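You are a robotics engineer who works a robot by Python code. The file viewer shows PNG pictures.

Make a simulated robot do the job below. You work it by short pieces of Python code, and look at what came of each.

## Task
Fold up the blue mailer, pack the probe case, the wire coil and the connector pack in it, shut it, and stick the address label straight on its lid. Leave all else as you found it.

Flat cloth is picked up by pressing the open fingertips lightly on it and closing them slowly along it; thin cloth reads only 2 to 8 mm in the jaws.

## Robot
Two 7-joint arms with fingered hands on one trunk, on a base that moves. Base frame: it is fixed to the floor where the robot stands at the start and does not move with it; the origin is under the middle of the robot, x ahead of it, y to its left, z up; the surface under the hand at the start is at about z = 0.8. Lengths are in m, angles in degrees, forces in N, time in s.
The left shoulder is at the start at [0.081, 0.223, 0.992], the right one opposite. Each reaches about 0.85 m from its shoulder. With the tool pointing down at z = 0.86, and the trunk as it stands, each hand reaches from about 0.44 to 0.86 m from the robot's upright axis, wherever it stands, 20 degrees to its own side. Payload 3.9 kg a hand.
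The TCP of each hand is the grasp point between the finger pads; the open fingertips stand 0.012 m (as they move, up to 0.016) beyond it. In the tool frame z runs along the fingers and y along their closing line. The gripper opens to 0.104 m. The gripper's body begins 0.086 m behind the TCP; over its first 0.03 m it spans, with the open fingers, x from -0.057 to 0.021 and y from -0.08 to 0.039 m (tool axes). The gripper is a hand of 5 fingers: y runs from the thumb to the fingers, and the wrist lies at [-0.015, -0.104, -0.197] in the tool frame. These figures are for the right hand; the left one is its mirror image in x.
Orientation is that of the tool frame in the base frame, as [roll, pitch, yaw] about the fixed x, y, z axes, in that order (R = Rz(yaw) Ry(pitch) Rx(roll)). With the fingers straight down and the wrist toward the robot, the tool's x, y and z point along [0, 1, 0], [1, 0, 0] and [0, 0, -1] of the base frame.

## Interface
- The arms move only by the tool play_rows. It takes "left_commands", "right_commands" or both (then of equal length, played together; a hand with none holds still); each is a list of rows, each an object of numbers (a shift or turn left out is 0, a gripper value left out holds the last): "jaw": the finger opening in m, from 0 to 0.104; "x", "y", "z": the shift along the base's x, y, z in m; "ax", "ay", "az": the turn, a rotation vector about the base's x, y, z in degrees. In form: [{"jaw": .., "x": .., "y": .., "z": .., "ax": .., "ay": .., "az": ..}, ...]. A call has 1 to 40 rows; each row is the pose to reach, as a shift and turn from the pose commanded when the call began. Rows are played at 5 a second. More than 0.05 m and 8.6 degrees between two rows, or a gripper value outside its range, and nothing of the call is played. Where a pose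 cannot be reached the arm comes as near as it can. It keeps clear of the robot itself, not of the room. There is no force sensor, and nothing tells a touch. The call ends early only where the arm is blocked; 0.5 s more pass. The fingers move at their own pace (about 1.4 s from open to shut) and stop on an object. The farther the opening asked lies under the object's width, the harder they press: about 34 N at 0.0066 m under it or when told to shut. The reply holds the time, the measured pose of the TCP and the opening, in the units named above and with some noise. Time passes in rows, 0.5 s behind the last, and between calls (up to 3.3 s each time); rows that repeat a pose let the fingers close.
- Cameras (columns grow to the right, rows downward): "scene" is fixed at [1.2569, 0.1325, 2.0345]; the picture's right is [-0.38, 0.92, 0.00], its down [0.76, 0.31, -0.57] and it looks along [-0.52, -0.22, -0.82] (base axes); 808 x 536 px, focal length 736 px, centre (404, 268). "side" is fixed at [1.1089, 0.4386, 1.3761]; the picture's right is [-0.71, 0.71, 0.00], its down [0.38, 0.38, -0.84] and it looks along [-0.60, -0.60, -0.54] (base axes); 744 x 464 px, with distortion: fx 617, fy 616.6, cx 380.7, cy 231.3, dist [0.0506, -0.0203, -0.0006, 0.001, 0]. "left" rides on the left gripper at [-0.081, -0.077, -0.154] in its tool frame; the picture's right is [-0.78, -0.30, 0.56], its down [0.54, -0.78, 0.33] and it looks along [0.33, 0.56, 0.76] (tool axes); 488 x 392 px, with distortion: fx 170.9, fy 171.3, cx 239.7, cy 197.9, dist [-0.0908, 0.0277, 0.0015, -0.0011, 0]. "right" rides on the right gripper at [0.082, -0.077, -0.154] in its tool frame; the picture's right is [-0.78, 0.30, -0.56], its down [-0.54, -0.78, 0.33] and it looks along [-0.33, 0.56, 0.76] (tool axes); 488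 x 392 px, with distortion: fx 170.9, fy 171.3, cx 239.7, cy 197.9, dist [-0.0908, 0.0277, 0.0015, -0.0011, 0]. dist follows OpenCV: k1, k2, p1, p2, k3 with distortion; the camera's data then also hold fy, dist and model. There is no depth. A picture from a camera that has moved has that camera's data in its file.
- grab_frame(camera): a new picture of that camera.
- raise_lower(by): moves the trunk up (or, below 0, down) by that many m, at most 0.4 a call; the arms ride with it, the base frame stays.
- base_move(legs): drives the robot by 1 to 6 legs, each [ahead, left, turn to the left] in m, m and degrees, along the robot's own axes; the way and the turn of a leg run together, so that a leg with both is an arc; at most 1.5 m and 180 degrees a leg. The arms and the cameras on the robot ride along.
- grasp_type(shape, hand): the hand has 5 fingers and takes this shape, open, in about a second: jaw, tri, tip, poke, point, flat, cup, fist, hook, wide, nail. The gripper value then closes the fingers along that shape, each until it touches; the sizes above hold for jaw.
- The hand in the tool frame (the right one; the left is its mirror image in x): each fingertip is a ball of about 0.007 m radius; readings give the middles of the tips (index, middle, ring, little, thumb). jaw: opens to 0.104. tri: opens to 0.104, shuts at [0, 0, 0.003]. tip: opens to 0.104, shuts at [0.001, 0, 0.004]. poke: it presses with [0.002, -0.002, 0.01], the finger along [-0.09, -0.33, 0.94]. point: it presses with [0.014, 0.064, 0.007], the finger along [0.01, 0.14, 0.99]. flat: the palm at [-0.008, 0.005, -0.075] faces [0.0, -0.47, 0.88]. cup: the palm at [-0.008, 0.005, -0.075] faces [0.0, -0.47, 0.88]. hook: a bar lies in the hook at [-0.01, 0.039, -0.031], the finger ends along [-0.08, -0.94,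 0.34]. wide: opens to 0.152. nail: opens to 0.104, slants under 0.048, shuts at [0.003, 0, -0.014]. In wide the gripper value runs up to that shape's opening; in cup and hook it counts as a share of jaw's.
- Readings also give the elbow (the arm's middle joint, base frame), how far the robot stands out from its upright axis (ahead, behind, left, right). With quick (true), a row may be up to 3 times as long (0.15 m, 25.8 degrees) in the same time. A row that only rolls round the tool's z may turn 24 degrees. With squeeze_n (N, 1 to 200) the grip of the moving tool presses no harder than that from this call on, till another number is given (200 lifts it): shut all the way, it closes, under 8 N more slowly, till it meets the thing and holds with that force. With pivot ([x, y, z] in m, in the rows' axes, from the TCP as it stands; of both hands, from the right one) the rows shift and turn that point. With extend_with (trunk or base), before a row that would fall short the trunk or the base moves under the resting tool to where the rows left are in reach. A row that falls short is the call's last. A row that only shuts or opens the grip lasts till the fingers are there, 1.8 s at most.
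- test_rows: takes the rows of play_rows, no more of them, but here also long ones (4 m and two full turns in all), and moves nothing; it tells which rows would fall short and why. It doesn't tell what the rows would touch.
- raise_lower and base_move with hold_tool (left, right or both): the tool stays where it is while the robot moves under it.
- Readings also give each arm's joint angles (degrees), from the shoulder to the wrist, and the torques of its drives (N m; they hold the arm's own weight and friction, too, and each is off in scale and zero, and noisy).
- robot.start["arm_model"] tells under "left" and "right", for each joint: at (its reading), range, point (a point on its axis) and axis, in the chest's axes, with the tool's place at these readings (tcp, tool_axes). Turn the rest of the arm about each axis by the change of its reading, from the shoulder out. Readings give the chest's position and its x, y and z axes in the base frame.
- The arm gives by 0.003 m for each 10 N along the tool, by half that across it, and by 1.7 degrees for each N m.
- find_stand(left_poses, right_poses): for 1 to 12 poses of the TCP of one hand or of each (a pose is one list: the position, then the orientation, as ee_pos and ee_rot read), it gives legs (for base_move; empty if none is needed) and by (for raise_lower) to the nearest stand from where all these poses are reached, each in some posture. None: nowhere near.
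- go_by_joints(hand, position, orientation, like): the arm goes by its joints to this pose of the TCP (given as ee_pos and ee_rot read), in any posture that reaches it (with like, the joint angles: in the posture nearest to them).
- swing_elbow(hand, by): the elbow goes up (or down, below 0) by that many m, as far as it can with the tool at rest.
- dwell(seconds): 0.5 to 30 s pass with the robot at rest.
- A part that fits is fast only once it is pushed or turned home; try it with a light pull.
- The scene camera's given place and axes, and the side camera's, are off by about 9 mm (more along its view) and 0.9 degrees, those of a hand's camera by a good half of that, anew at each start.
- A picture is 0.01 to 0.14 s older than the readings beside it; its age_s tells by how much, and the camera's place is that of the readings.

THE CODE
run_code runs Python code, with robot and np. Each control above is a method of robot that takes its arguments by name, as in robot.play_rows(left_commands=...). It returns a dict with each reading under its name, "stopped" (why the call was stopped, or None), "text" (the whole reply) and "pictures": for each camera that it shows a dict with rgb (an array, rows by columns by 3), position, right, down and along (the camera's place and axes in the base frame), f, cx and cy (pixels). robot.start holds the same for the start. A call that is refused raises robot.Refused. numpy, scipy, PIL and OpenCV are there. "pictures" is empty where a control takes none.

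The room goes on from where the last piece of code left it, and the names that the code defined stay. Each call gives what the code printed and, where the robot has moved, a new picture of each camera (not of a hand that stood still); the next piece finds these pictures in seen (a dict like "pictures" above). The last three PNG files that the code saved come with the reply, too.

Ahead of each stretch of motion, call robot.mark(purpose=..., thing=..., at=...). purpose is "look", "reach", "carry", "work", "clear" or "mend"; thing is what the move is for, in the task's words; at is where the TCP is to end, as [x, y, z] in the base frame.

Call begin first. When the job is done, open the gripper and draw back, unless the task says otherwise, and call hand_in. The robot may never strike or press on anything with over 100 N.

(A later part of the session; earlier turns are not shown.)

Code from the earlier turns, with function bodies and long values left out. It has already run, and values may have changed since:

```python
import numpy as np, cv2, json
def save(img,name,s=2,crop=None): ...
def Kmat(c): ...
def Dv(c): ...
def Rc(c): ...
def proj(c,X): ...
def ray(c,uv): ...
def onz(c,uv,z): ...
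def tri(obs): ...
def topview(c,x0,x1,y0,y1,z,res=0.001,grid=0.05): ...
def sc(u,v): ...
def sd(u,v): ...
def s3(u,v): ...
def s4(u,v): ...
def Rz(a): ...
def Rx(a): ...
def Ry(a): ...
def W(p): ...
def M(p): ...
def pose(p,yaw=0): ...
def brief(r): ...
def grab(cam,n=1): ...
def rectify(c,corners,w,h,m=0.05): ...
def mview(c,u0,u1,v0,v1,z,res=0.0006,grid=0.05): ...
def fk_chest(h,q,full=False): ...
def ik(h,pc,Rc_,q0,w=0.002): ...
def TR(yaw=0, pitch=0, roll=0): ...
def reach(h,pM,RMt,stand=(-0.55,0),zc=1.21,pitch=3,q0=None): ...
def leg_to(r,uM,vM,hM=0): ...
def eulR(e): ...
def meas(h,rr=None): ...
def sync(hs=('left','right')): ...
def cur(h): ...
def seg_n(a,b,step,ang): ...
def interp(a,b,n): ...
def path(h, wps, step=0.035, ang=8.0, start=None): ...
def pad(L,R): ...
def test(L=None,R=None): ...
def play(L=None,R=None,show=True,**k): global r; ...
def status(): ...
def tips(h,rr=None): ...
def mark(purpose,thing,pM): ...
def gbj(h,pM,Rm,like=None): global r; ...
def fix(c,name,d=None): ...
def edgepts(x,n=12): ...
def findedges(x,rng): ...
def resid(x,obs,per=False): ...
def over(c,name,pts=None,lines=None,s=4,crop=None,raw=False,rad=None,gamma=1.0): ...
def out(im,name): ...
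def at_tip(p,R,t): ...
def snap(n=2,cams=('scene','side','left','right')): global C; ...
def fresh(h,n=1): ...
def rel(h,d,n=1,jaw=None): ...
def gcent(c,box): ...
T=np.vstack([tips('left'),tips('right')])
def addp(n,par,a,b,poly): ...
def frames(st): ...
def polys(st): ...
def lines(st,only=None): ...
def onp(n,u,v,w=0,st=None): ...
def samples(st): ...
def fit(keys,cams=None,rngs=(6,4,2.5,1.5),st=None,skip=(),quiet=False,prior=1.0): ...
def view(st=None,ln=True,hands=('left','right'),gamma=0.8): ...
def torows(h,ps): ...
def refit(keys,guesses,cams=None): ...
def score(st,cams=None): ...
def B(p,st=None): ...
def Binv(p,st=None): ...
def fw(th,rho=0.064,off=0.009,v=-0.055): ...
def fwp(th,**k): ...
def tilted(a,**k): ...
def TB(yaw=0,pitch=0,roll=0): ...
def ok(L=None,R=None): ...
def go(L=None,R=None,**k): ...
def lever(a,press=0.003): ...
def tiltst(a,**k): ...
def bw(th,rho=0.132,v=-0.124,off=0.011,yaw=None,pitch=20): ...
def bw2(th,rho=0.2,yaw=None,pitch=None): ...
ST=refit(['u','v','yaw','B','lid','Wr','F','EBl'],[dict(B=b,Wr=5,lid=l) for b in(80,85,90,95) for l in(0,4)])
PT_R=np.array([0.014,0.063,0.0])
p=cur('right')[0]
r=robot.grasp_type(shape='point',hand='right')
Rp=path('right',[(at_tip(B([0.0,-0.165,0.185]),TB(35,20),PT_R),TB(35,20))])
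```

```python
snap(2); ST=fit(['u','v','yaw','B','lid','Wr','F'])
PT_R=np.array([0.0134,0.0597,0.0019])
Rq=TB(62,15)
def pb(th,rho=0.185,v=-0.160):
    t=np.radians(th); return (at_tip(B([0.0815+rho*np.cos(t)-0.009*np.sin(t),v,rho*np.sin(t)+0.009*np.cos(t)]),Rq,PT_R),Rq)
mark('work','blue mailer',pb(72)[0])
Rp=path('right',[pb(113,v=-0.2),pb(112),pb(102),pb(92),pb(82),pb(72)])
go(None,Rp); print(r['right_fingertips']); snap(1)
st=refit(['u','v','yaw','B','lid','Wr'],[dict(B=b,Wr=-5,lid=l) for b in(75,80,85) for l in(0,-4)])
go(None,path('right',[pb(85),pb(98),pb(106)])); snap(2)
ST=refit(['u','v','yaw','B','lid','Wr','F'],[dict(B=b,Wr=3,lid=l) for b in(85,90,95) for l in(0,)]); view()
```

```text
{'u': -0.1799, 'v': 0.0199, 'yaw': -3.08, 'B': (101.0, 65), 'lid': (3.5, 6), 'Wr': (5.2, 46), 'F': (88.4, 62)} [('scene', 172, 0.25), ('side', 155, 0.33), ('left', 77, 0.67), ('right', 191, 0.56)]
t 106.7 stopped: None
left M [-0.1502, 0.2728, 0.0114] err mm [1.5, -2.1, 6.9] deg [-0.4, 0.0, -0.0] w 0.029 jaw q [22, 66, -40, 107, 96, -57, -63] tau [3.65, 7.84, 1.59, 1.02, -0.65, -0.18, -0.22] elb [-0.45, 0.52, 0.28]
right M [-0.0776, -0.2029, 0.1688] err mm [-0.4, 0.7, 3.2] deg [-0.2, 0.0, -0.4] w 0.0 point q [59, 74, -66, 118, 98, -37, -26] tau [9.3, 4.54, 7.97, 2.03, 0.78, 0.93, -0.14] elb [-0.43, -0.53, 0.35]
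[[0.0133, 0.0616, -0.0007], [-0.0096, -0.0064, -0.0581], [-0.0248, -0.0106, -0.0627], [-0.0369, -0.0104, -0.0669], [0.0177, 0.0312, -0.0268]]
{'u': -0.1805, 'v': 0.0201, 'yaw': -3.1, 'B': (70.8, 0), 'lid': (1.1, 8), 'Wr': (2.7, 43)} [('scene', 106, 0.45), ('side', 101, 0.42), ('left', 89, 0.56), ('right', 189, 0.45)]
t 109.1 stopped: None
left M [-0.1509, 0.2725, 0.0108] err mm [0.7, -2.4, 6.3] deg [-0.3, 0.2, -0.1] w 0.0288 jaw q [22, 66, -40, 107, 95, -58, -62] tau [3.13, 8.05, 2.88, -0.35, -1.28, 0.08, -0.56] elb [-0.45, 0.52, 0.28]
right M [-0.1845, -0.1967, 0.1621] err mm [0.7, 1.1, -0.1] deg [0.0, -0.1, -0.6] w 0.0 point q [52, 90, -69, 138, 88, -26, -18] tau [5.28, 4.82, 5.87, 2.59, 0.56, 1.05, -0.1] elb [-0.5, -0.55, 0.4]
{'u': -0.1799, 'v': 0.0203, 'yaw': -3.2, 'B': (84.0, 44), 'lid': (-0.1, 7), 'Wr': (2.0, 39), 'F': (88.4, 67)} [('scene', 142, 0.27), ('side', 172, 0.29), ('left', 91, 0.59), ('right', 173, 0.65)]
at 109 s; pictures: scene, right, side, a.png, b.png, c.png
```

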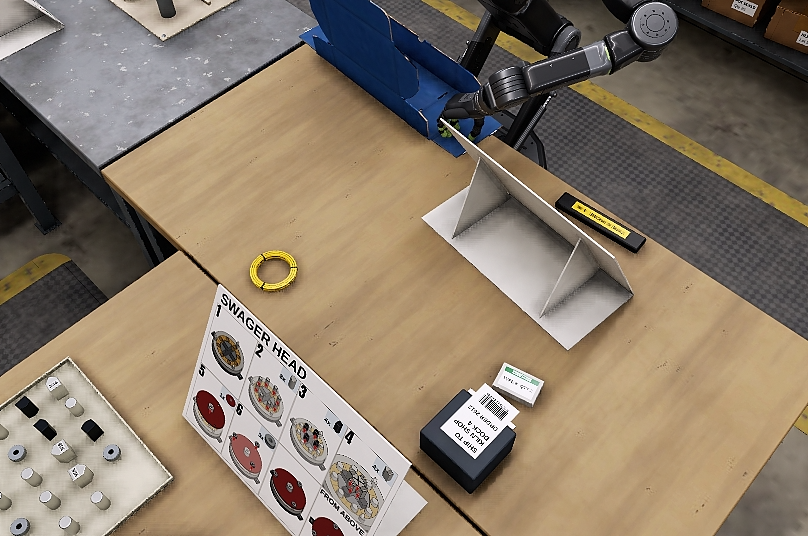

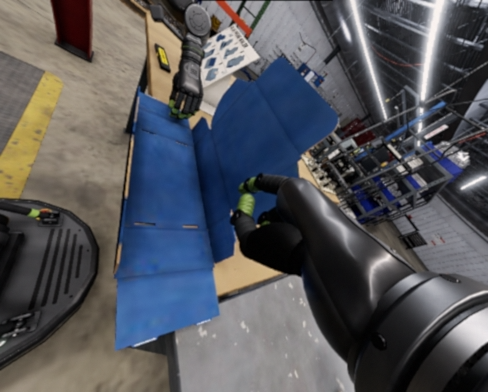

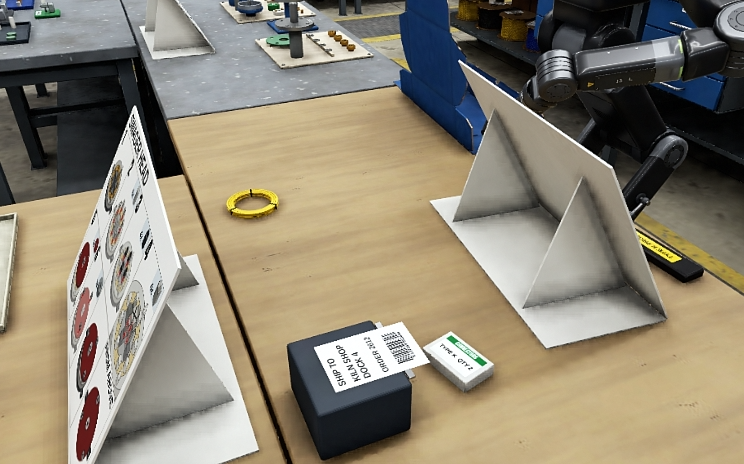

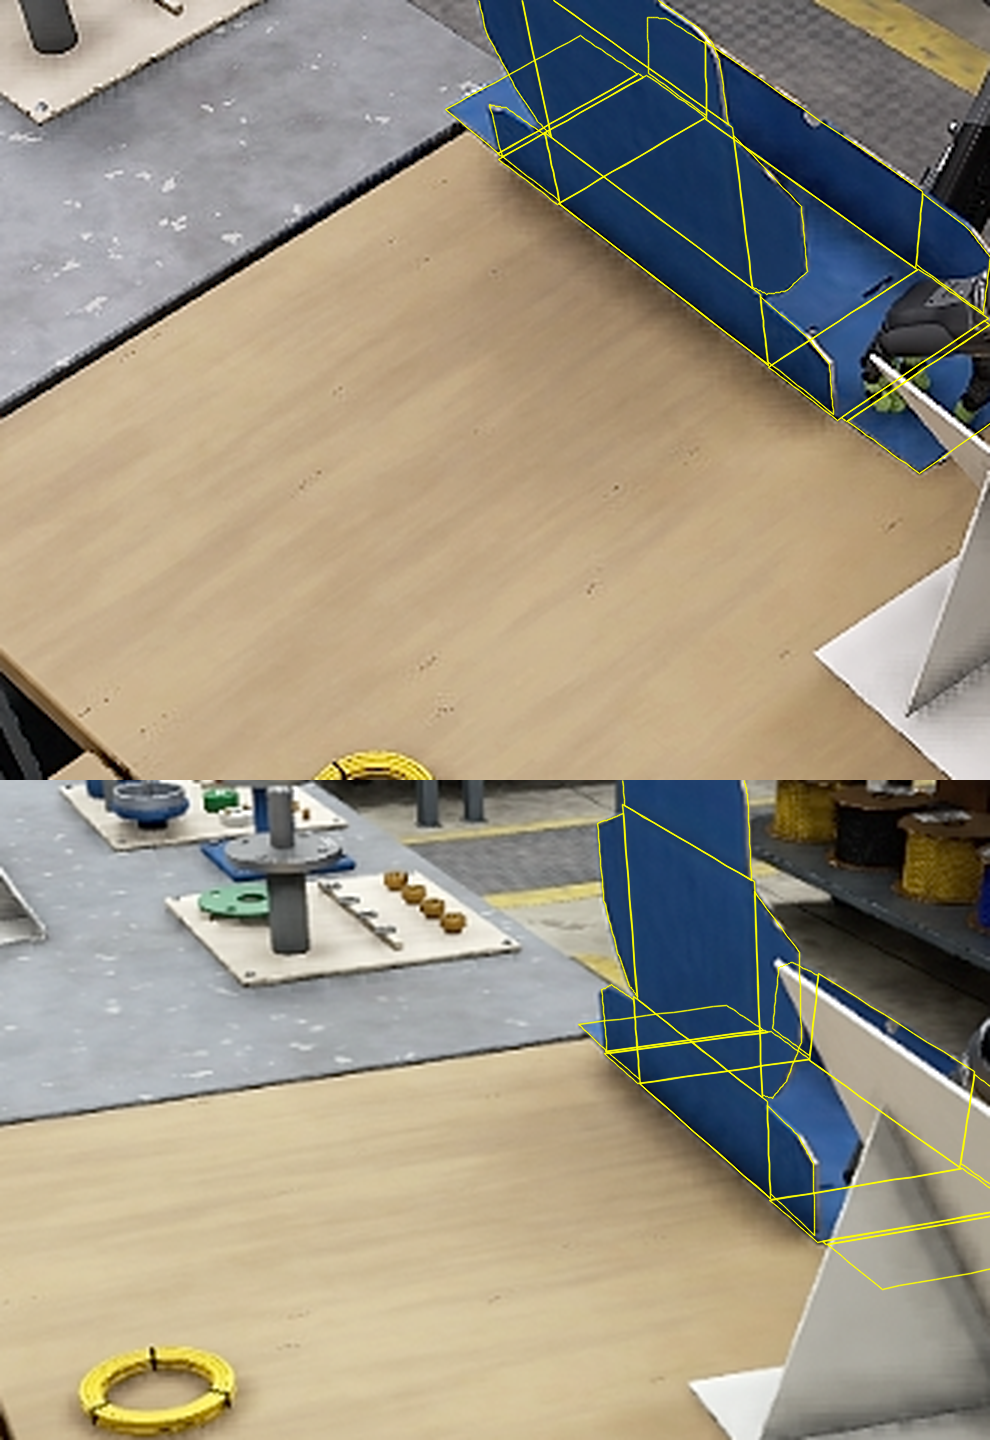

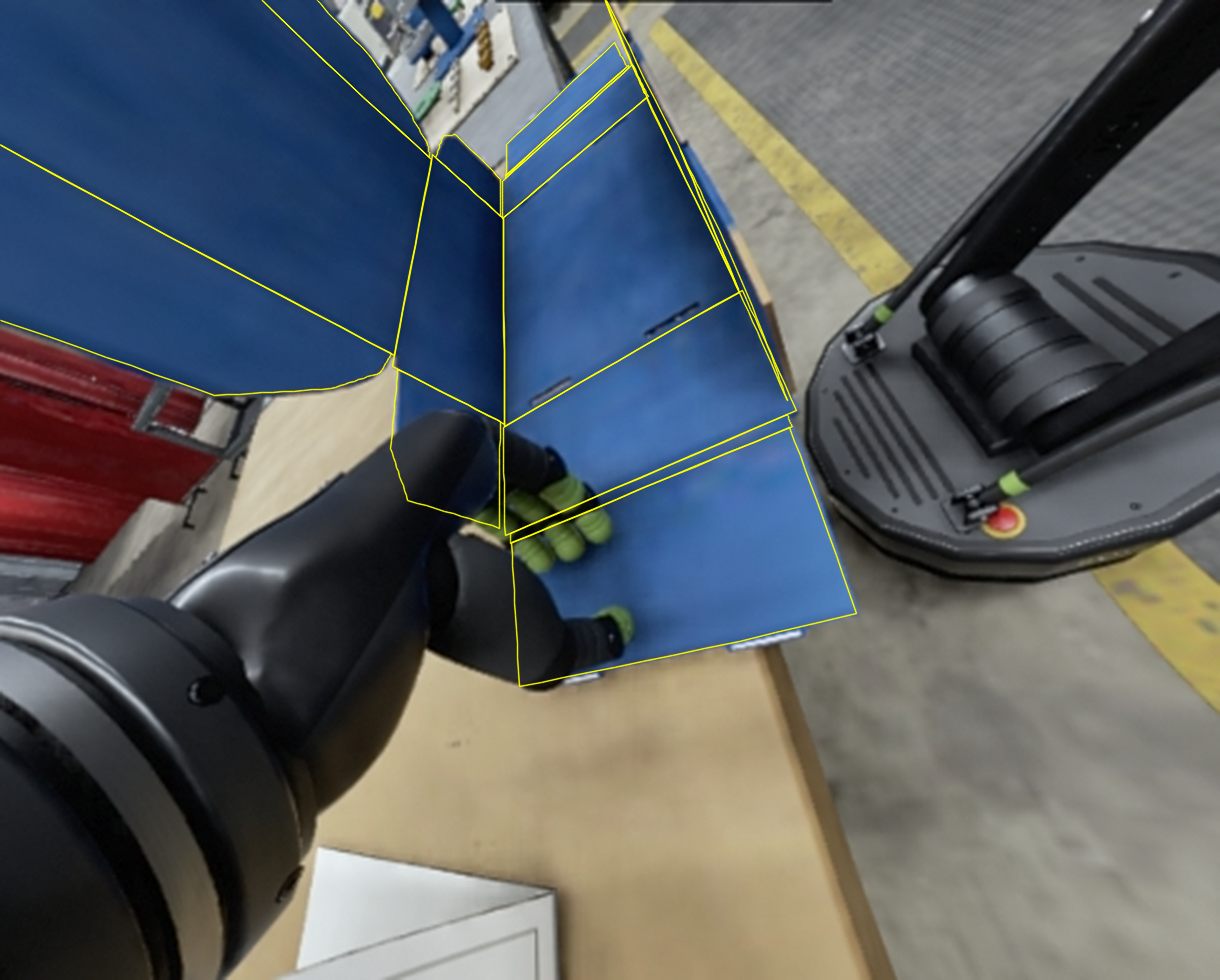

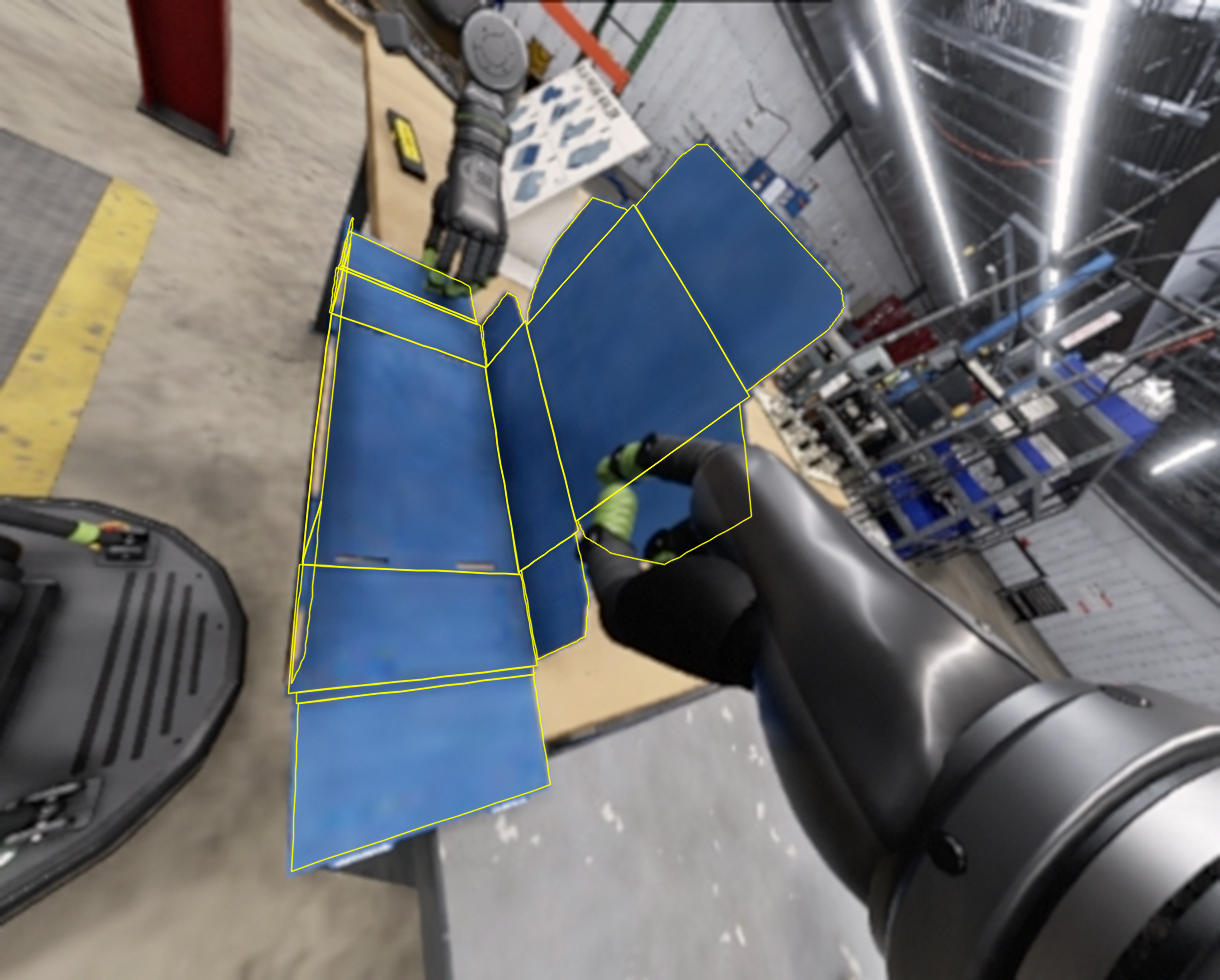

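```python
PT_R=np.array([0.0133,0.0616,-0.0007])
mark('reach','blue mailer',B([0.006,0.045,0.006]))
p=cur('left')[0]
Lp=path('left',[(p+[0,0,0.016],None,None,-2),(B([0.008,0.22,0.04]),None,0.04),(B([0.004,0.06,0.04]),TB(-88),0.06),(B([0.004,0.045,0.022]),TB(-88),0.06,-1)])
go(Lp,None,show=False)
r=robot.base_move(legs=[[-0.125,0,0]],hold_tool='left'); print(r['stopped'],M([*r['robot x, y, heading'][:2],0])); sync(['right'])
snap(2); ST=fit(['u','v','yaw','B','lid','F'])
def ear(h,which,phi,yaw,rr=0.055,z=0.048,pitch=-12,off=0.0085):
    s=-1 if h=='right' else 1; n=('EF' if which=='F' else 'EB')+('r' if s<0 else 'l')
    st={**ST,n:phi}; uu=(-1 if which=='F' else 1)*(0.0815+z)
    p=onp(n,uu,s*(0.1285+rr),-off,st=st); R=TB(-s*yaw,pitch); t=PT_R*[-s,1,1]
    return (at_tip(p,R,t),R,np.nan)
a=ear('right','F',-14,28)
Rf=path('right',[(a[0]+[0,0,0.05],a[1]),a]+[ear('right','F',p,28+32*p/135) for p in (0,17,34,51,68,85,102,119,135)])
print(ok(None,Rf),len(Rf))
```

```text
None [-0.65426243  0.00261079 -0.803     ]
{'u': -0.1794, 'v': 0.0197, 'yaw': -3.17, 'B': (84.6, 36), 'lid': (-0.9, 6), 'F': (87.2, 59)} [('scene', 111, 0.45), ('side', 170, 0.23), ('left', 66, 0.64), ('right', 137, 0.54)]
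True 17
at 115 s; pictures: scene, right, left, side
```

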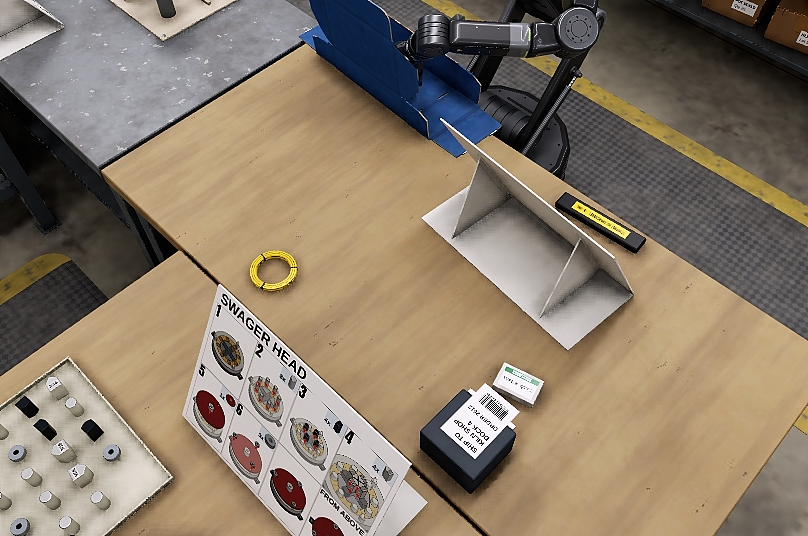

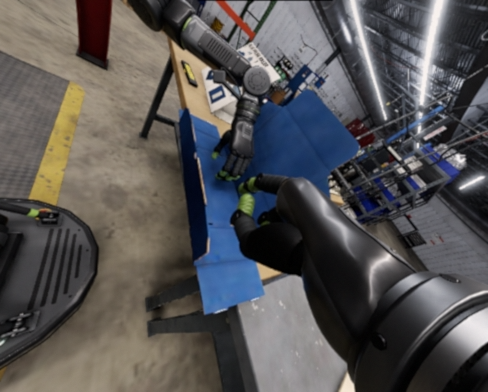

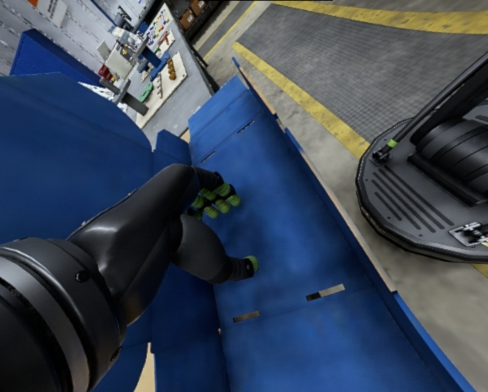

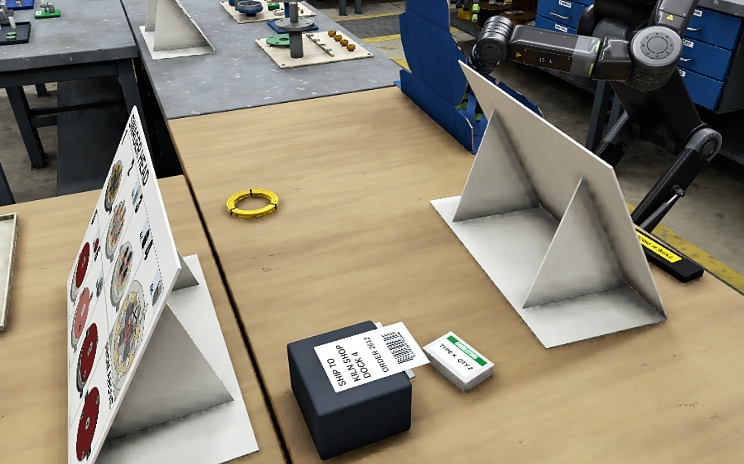

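```python
sync(['left'])
Lp=path('left',[(B([0.004,0.045,0.012]),TB(-88),0.06,-2),(B([0.004,0.045,0.005]),None,None,-2)])
mark('work','blue mailer',Rf[-1][0])
go(Lp,Rf); snap(1); st=refit(['EFr','F'],[dict(EFr=e) for e in(115,125,135)],cams=('left','right'))
out(over(C['left'],'left',lines=lines(st),s=3,gamma=0.6),'c.png')
go(None,path('right',[ear('right','F',p,60) for p in (115,95,75,62)])); snap(2)
ST=refit(['u','v','yaw','EFr','F','B'],[dict(EFr=e) for e in(70,80,90,100)],cams=('left','right')); view(hands=('right',),gamma=0.6)
```

```text
t 118.5 stopped: None
left M [-0.171, 0.0651, 0.0117] err mm [1.9, 0.7, 6.2] deg [-0.1, -0.1, 0.2] w 0.0609 jaw q [46, 28, -54, 85, 78, -70, -53] tau [6.06, 2.47, 0.47, 1.18, -1.13, -0.37, -0.1] elb [-0.42, 0.36, 0.2]
right M [-0.2461, -0.1283, 0.064] err mm [-0.6, 3.2, 1.2] deg [0.4, 0.2, 0.1] w 0.0 point q [60, 49, -75, 118, 62, -65, 9] tau [12.64, 1.06, 7.21, 2.27, -0.11, 1.01, -0.07] elb [-0.44, -0.45, 0.29]
{'EFr': (135.0, 0), 'F': (73.7, 8)} [('left', 6, 1.44), ('right', 39, 1.56)]
t 120.7 stopped: None
left M [-0.1713, 0.0651, 0.0112] err mm [1.6, 0.7, 5.7] deg [-0.7, 0.1, 0.3] w 0.0681 jaw q [46, 28, -54, 85, 78, -70, -53] tau [7.36, 1.41, 0.82, 1.7, -0.61, -0.18, -0.08] elb [-0.42, 0.36, 0.2]
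right M [-0.2496, -0.1939, 0.0645] err mm [-0.1, 3.6, 1.8] deg [0.1, 0.3, -0.2] w 0.0959 point q [58, 60, -73, 118, 69, -61, 0] tau [10.9, 2.54, 6.79, 3.6, 0.32, 0.82, -0.08] elb [-0.49, -0.49, 0.31]
{'u': -0.1592, 'v': 0.0294, 'yaw': 3.43, 'EFr': (136.5, 5), 'F': (87.5, 55), 'B': (70.0, 0)} [('left', 68, 0.71), ('right', 104, 0.22)]
at 121 s; pictures: scene, right, left, side, c.png, a.png, b.png
```

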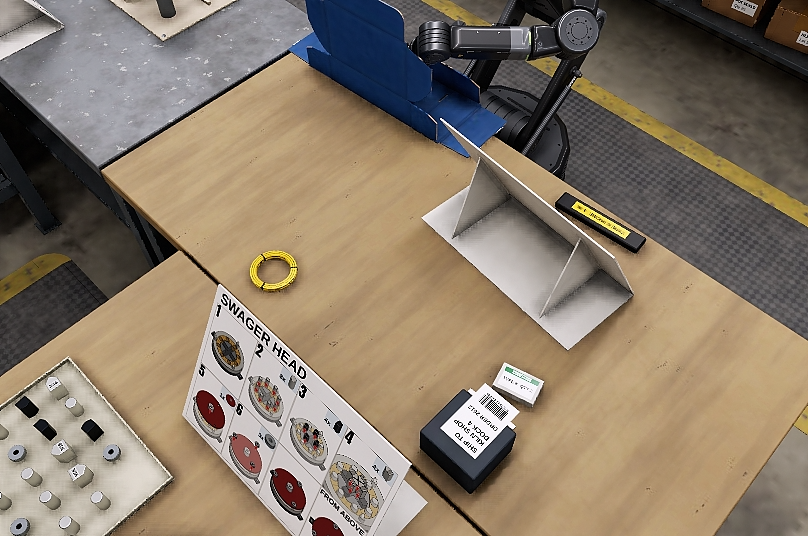

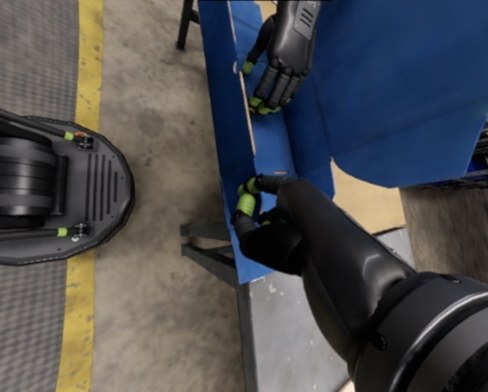

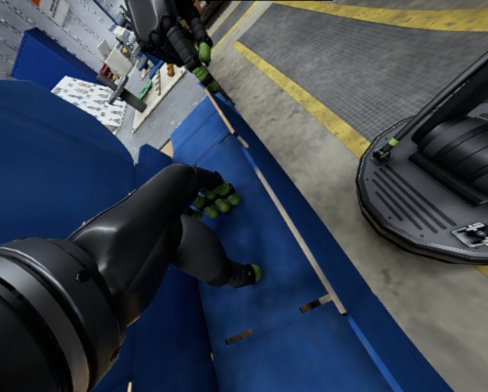

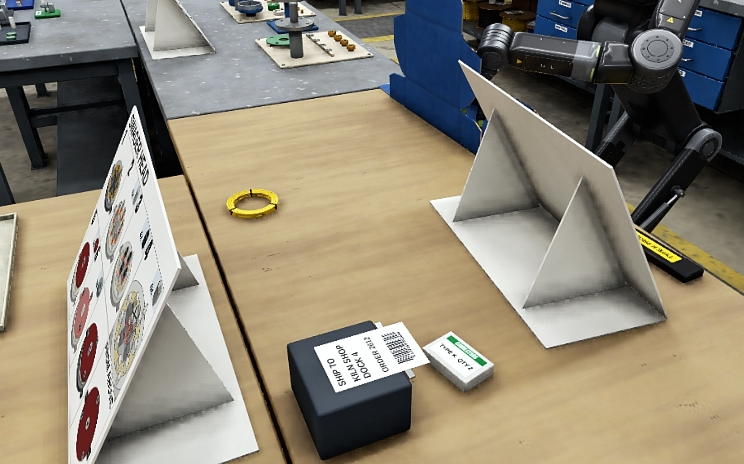

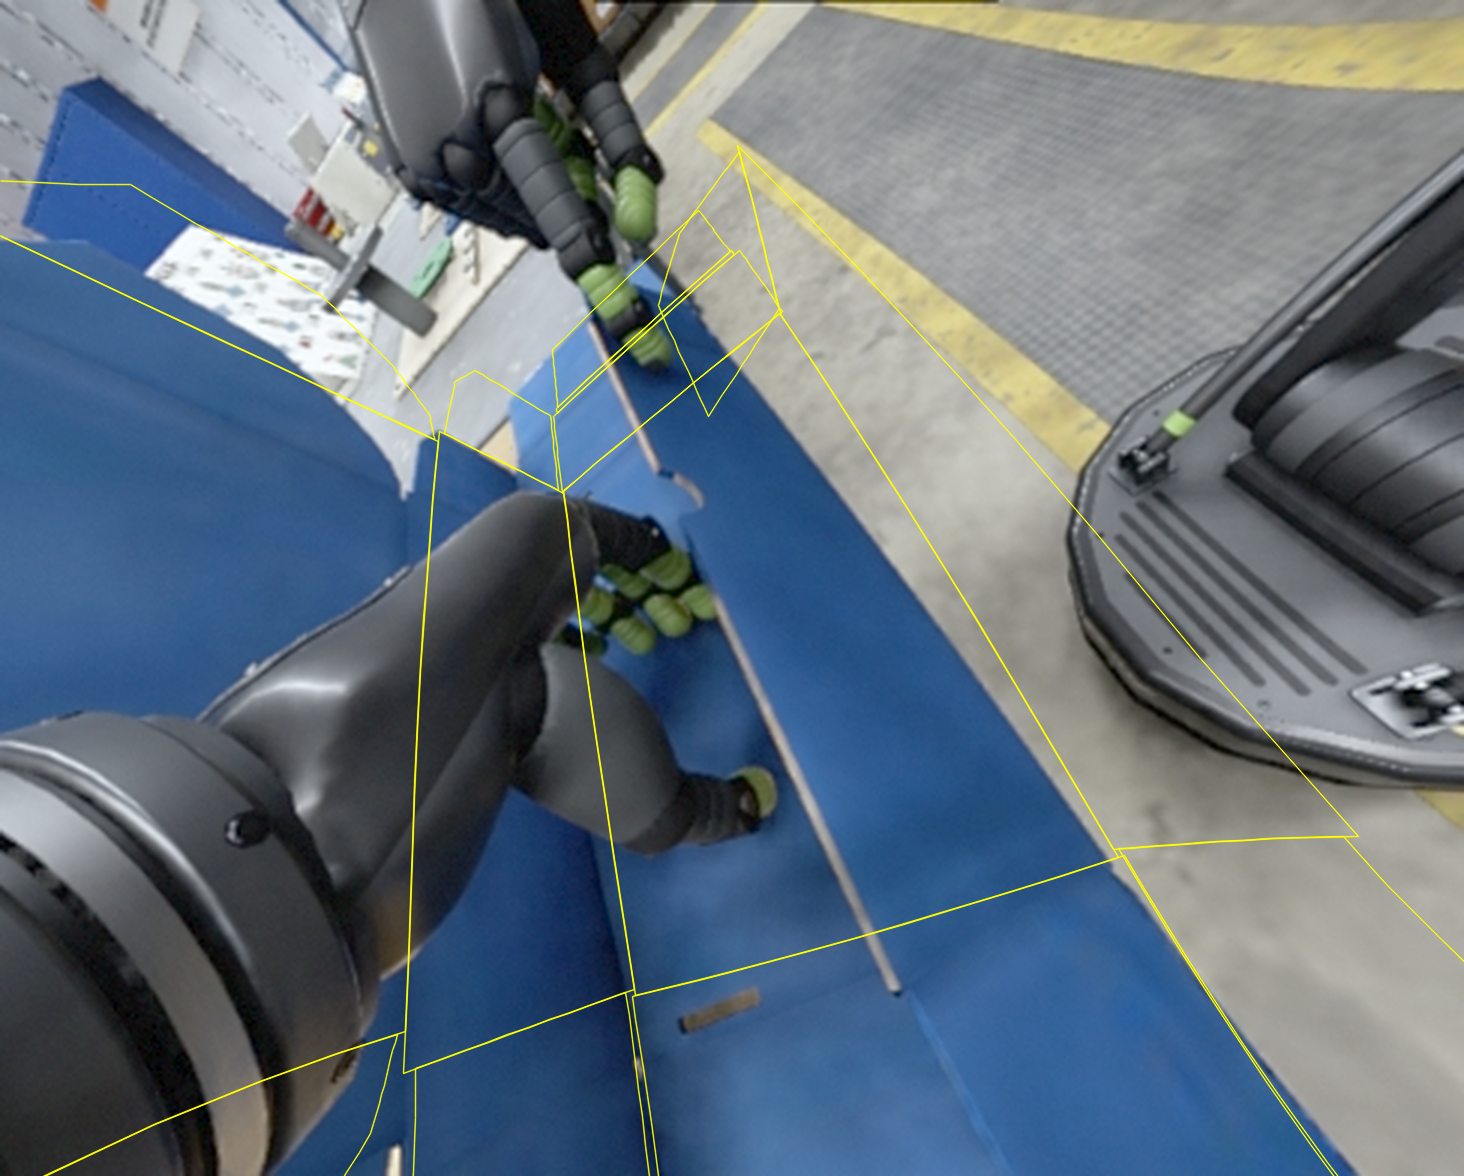

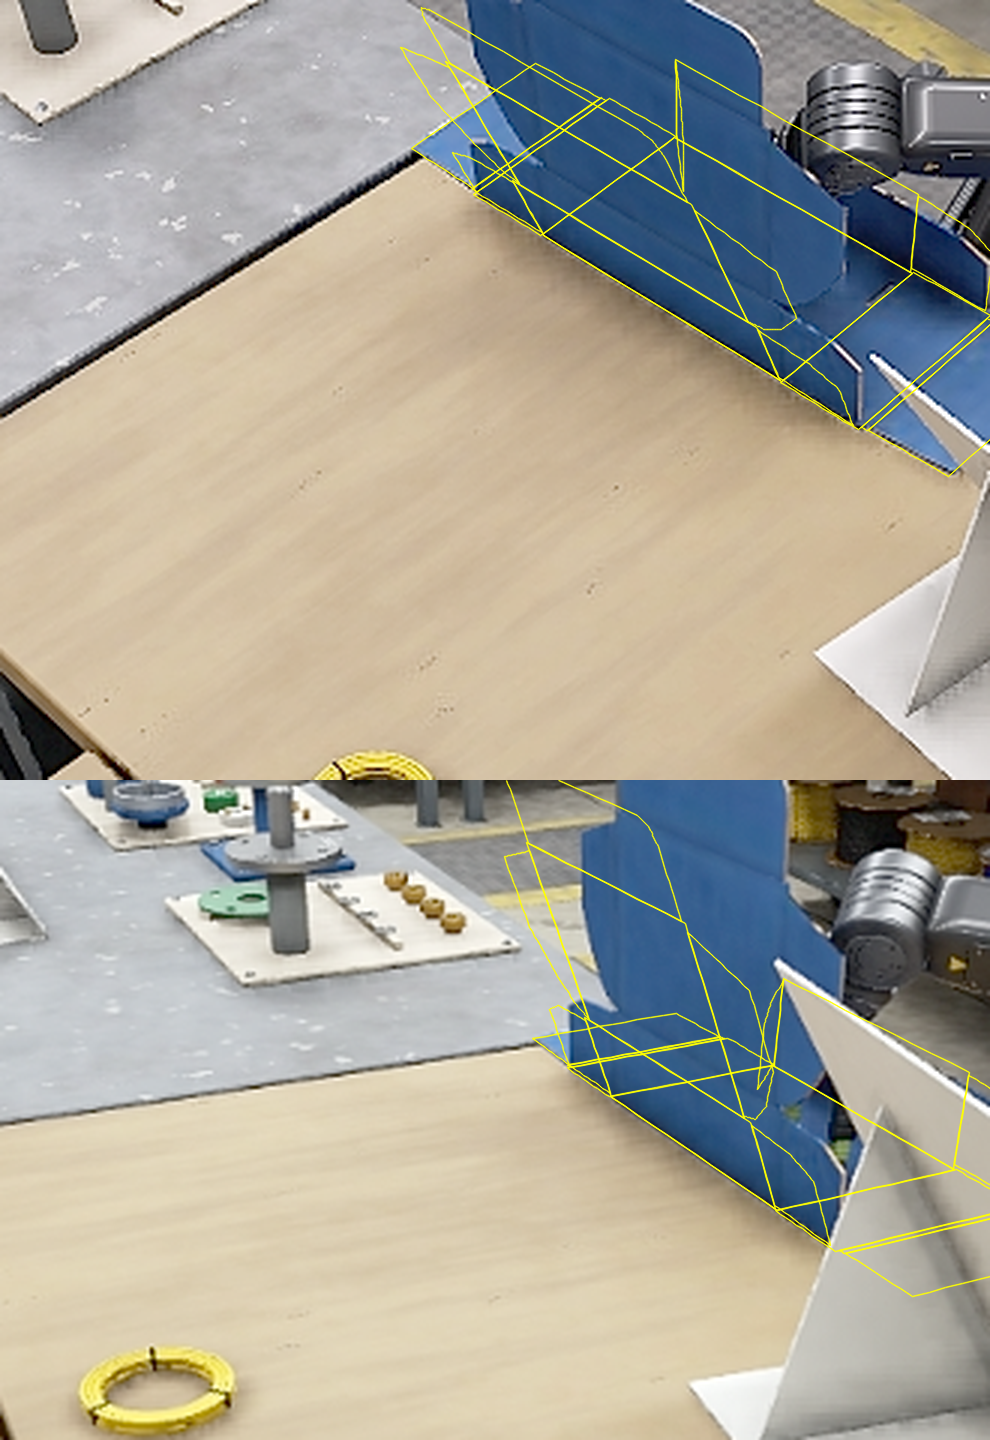

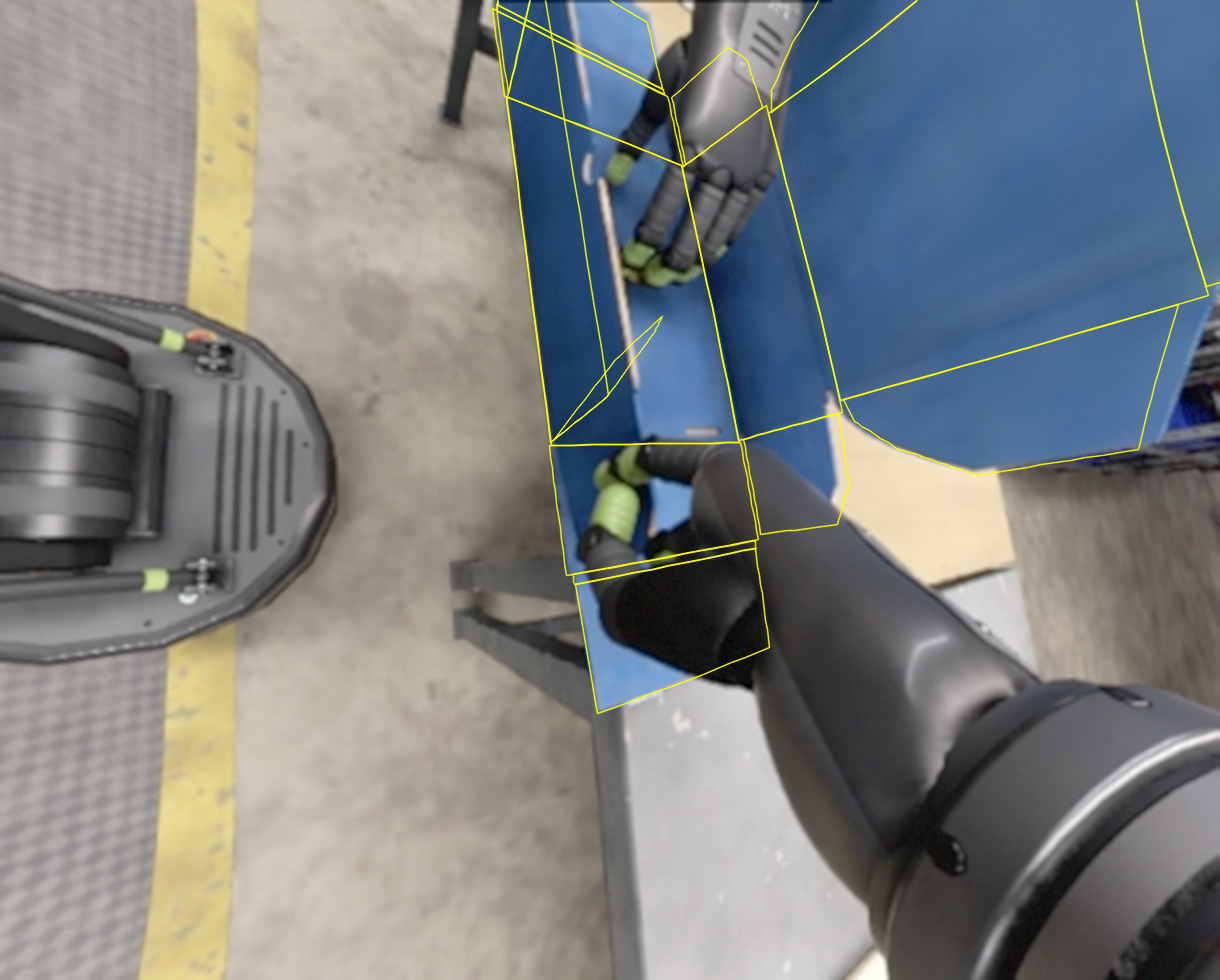

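```python
ST.update(EFr=0,B=85,lid=0)
ST=fit(['u','v','yaw','B','lid'],cams=('scene','side'),skip=('F','EFl','EFr'))
def cmp_(key,vals,cam,crop,s=3,only=None,gamma=0.6):
    out(np.hstack([over(C[cam],cam,lines=lines({**ST,key:v},only),s=s,crop=crop,gamma=gamma) for v in vals]),'c.png')
ST['F']=106; ST['EFr']=8
view(hands=('right',),gamma=0.6); cmp_('F',[102,108],'left',(160,0,420,392),only=['F','EFl','EFr','base'])
print(Binv(tips('right')),Binv(tips('left')))
```

```text
{'u': -0.1593, 'v': 0.03, 'yaw': 3.69, 'B': (90.2, 57), 'lid': (-2.1, 3)} [('scene', 144, 0.17), ('side', 151, 0.25)]
[[-0.08001722 -0.16192316  0.05054593]
 [-0.09307738 -0.21890377  0.1220997 ]
 [-0.08280992 -0.23058045  0.12739824]
 [-0.07248367 -0.23701844  0.1313996 ]
 [-0.0968535  -0.17823056  0.0837569 ]] [[-0.01947054 -0.0030932   0.00779435]
 [-0.00160115 -0.00419706  0.0082594 ]
 [ 0.01380002 -0.00357575  0.01081051]
 [ 0.02971884 -0.00678461  0.02340711]
 [-0.00479012  0.0812126   0.00723946]]
at 121 s; pictures: a.png, b.png, c.png
```

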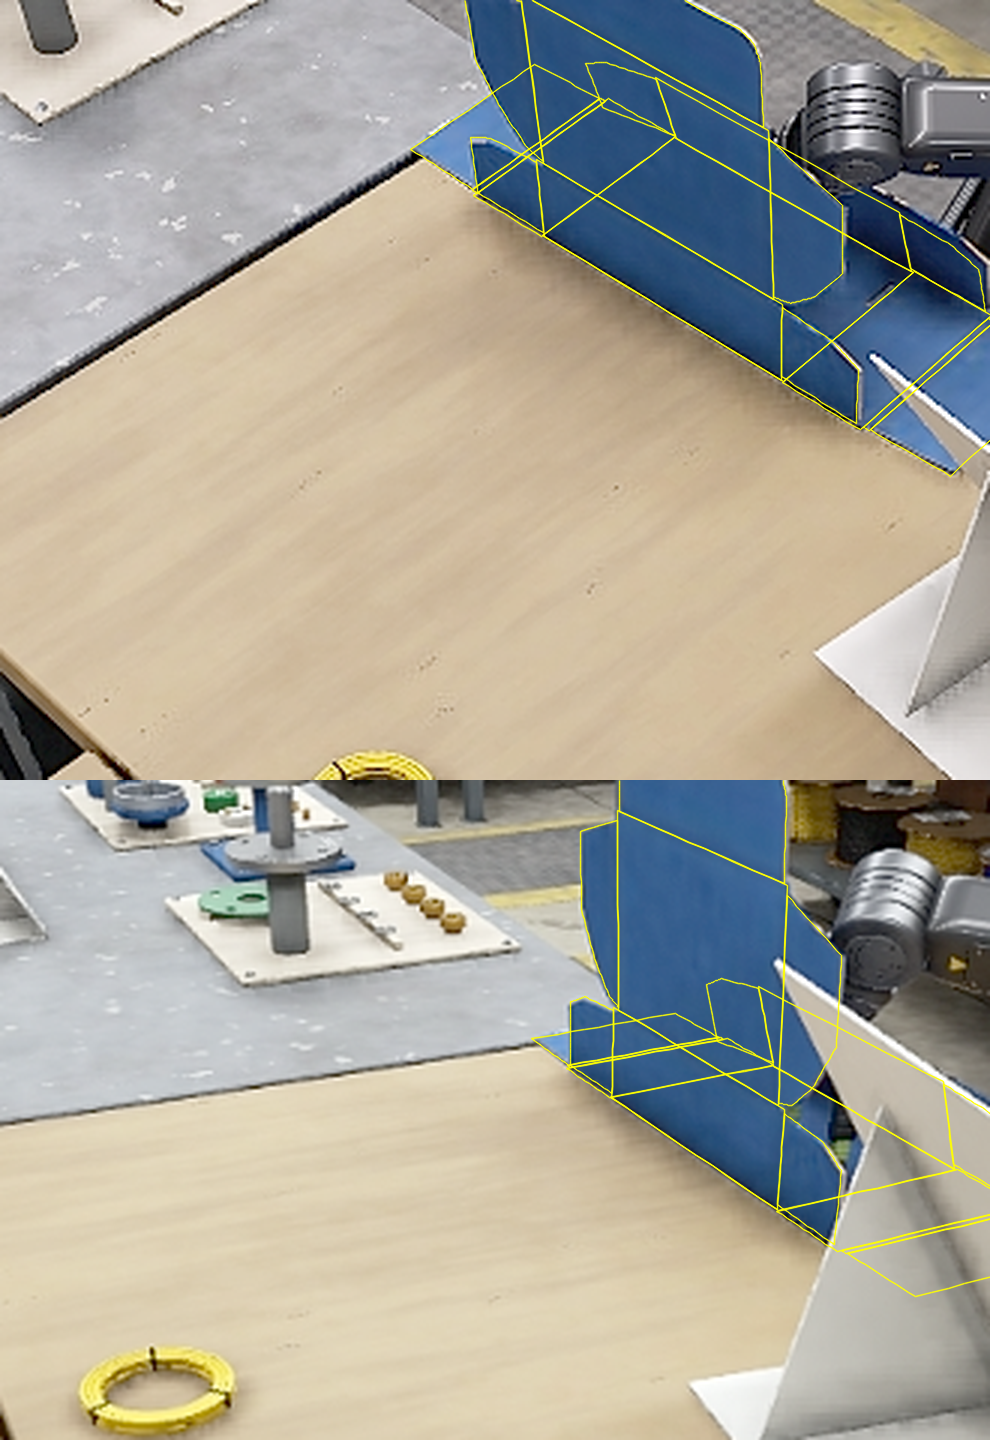

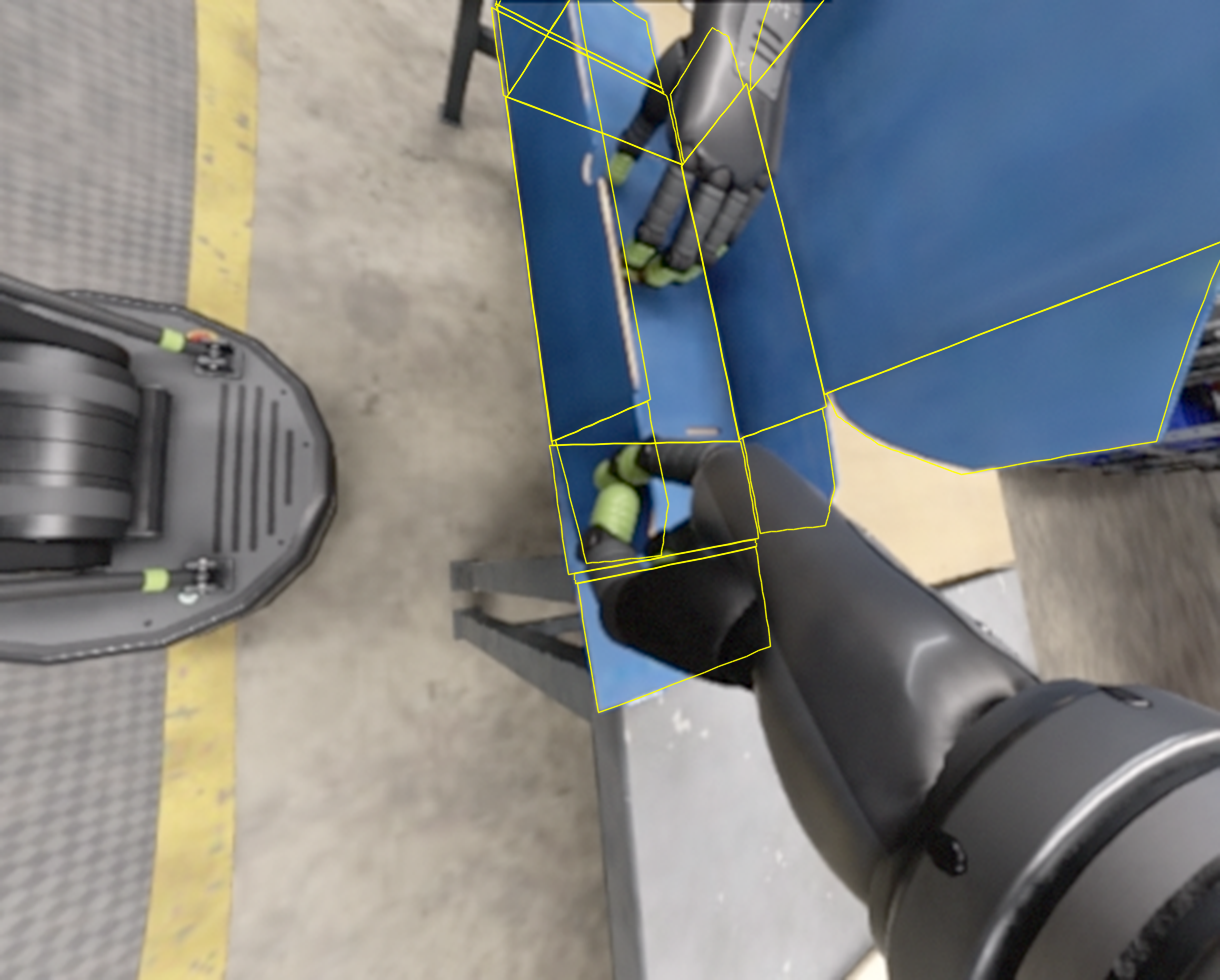

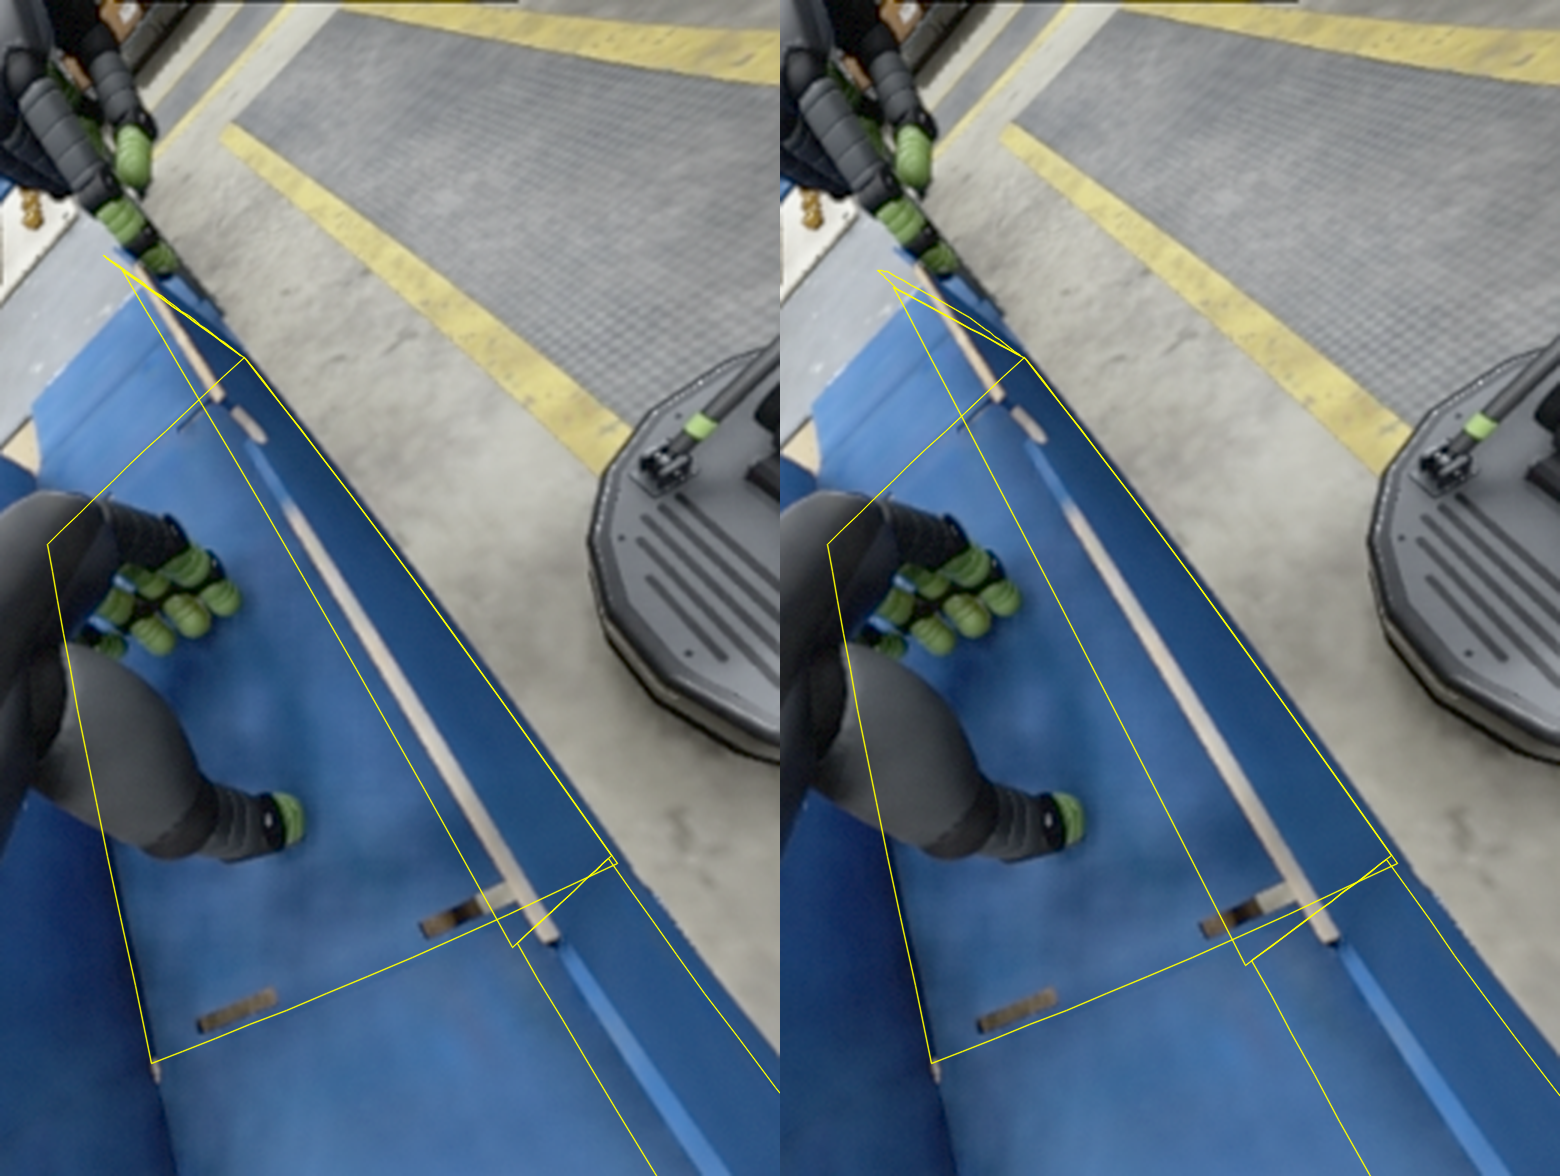

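```python
ST.update(F=91,EFr=0)
def ear(h,which,phi,yaw,rr=0.064,z=0.014,pitch=-10,off=0.009):
    s=-1 if h=='right' else 1; n=('EF' if which=='F' else 'EB')+('r' if s<0 else 'l')
    st={**ST,n:phi,which:90}; uu=(-1 if which=='F' else 1)*(0.0815+z)
    p=onp(n,uu,s*(0.1285+rr),-off,st=st); R=TB(-s*yaw,pitch); t=PT_R*[-s,1,1]
    return (at_tip(p,R,t),R,np.nan)
yF=lambda p:30+70*np.clip(p/135,0,1)
a=ear('right','F',-12,30)
mark('mend','blue mailer',ear('right','F',135,100)[0])
Rf=path('right',[(cur('right')[0]+[-0.02,-0.005,0],None,None,-1),(a[0],a[1])]+[ear('right','F',p,yF(p)) for p in (0,12,24,36,48,60)])
go(rel('left',[0,0,-0.002],2),Rf); snap(2)
ST=fit(['u','v','yaw','B','lid'],cams=('scene','side'),skip=('F','EFl','EFr')); ST['EFr']=60; view(gamma=0.6)
```

```text
t 123.4 stopped: None
left M [-0.171, 0.0648, 0.0119] err mm [1.9, 0.4, 8.4] deg [-0.3, 0.1, 0.2] w 0.0585 jaw q [46, 27, -54, 84, 78, -70, -53] tau [5.49, 3.22, 0.23, 0.03, -1.86, -0.33, -0.14] elb [-0.42, 0.36, 0.21]
right M [-0.1945, -0.1975, 0.0254] err mm [-1.7, 3.1, 0.9] deg [0.3, 0.4, -0.1] w 0.0 point q [58, 53, -75, 101, 77, -56, -21] tau [13.64, 2.6, 7.38, 3.7, 0.53, 0.89, 0.0] elb [-0.46, -0.47, 0.3]
{'u': -0.1592, 'v': 0.0301, 'yaw': 3.7, 'B': (90.2, 60), 'lid': (-2.1, 3)} [('scene', 155, 0.14), ('side', 148, 0.25)]
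at 124 s; pictures: scene, right, left, side, a.png, b.png, c.png
```

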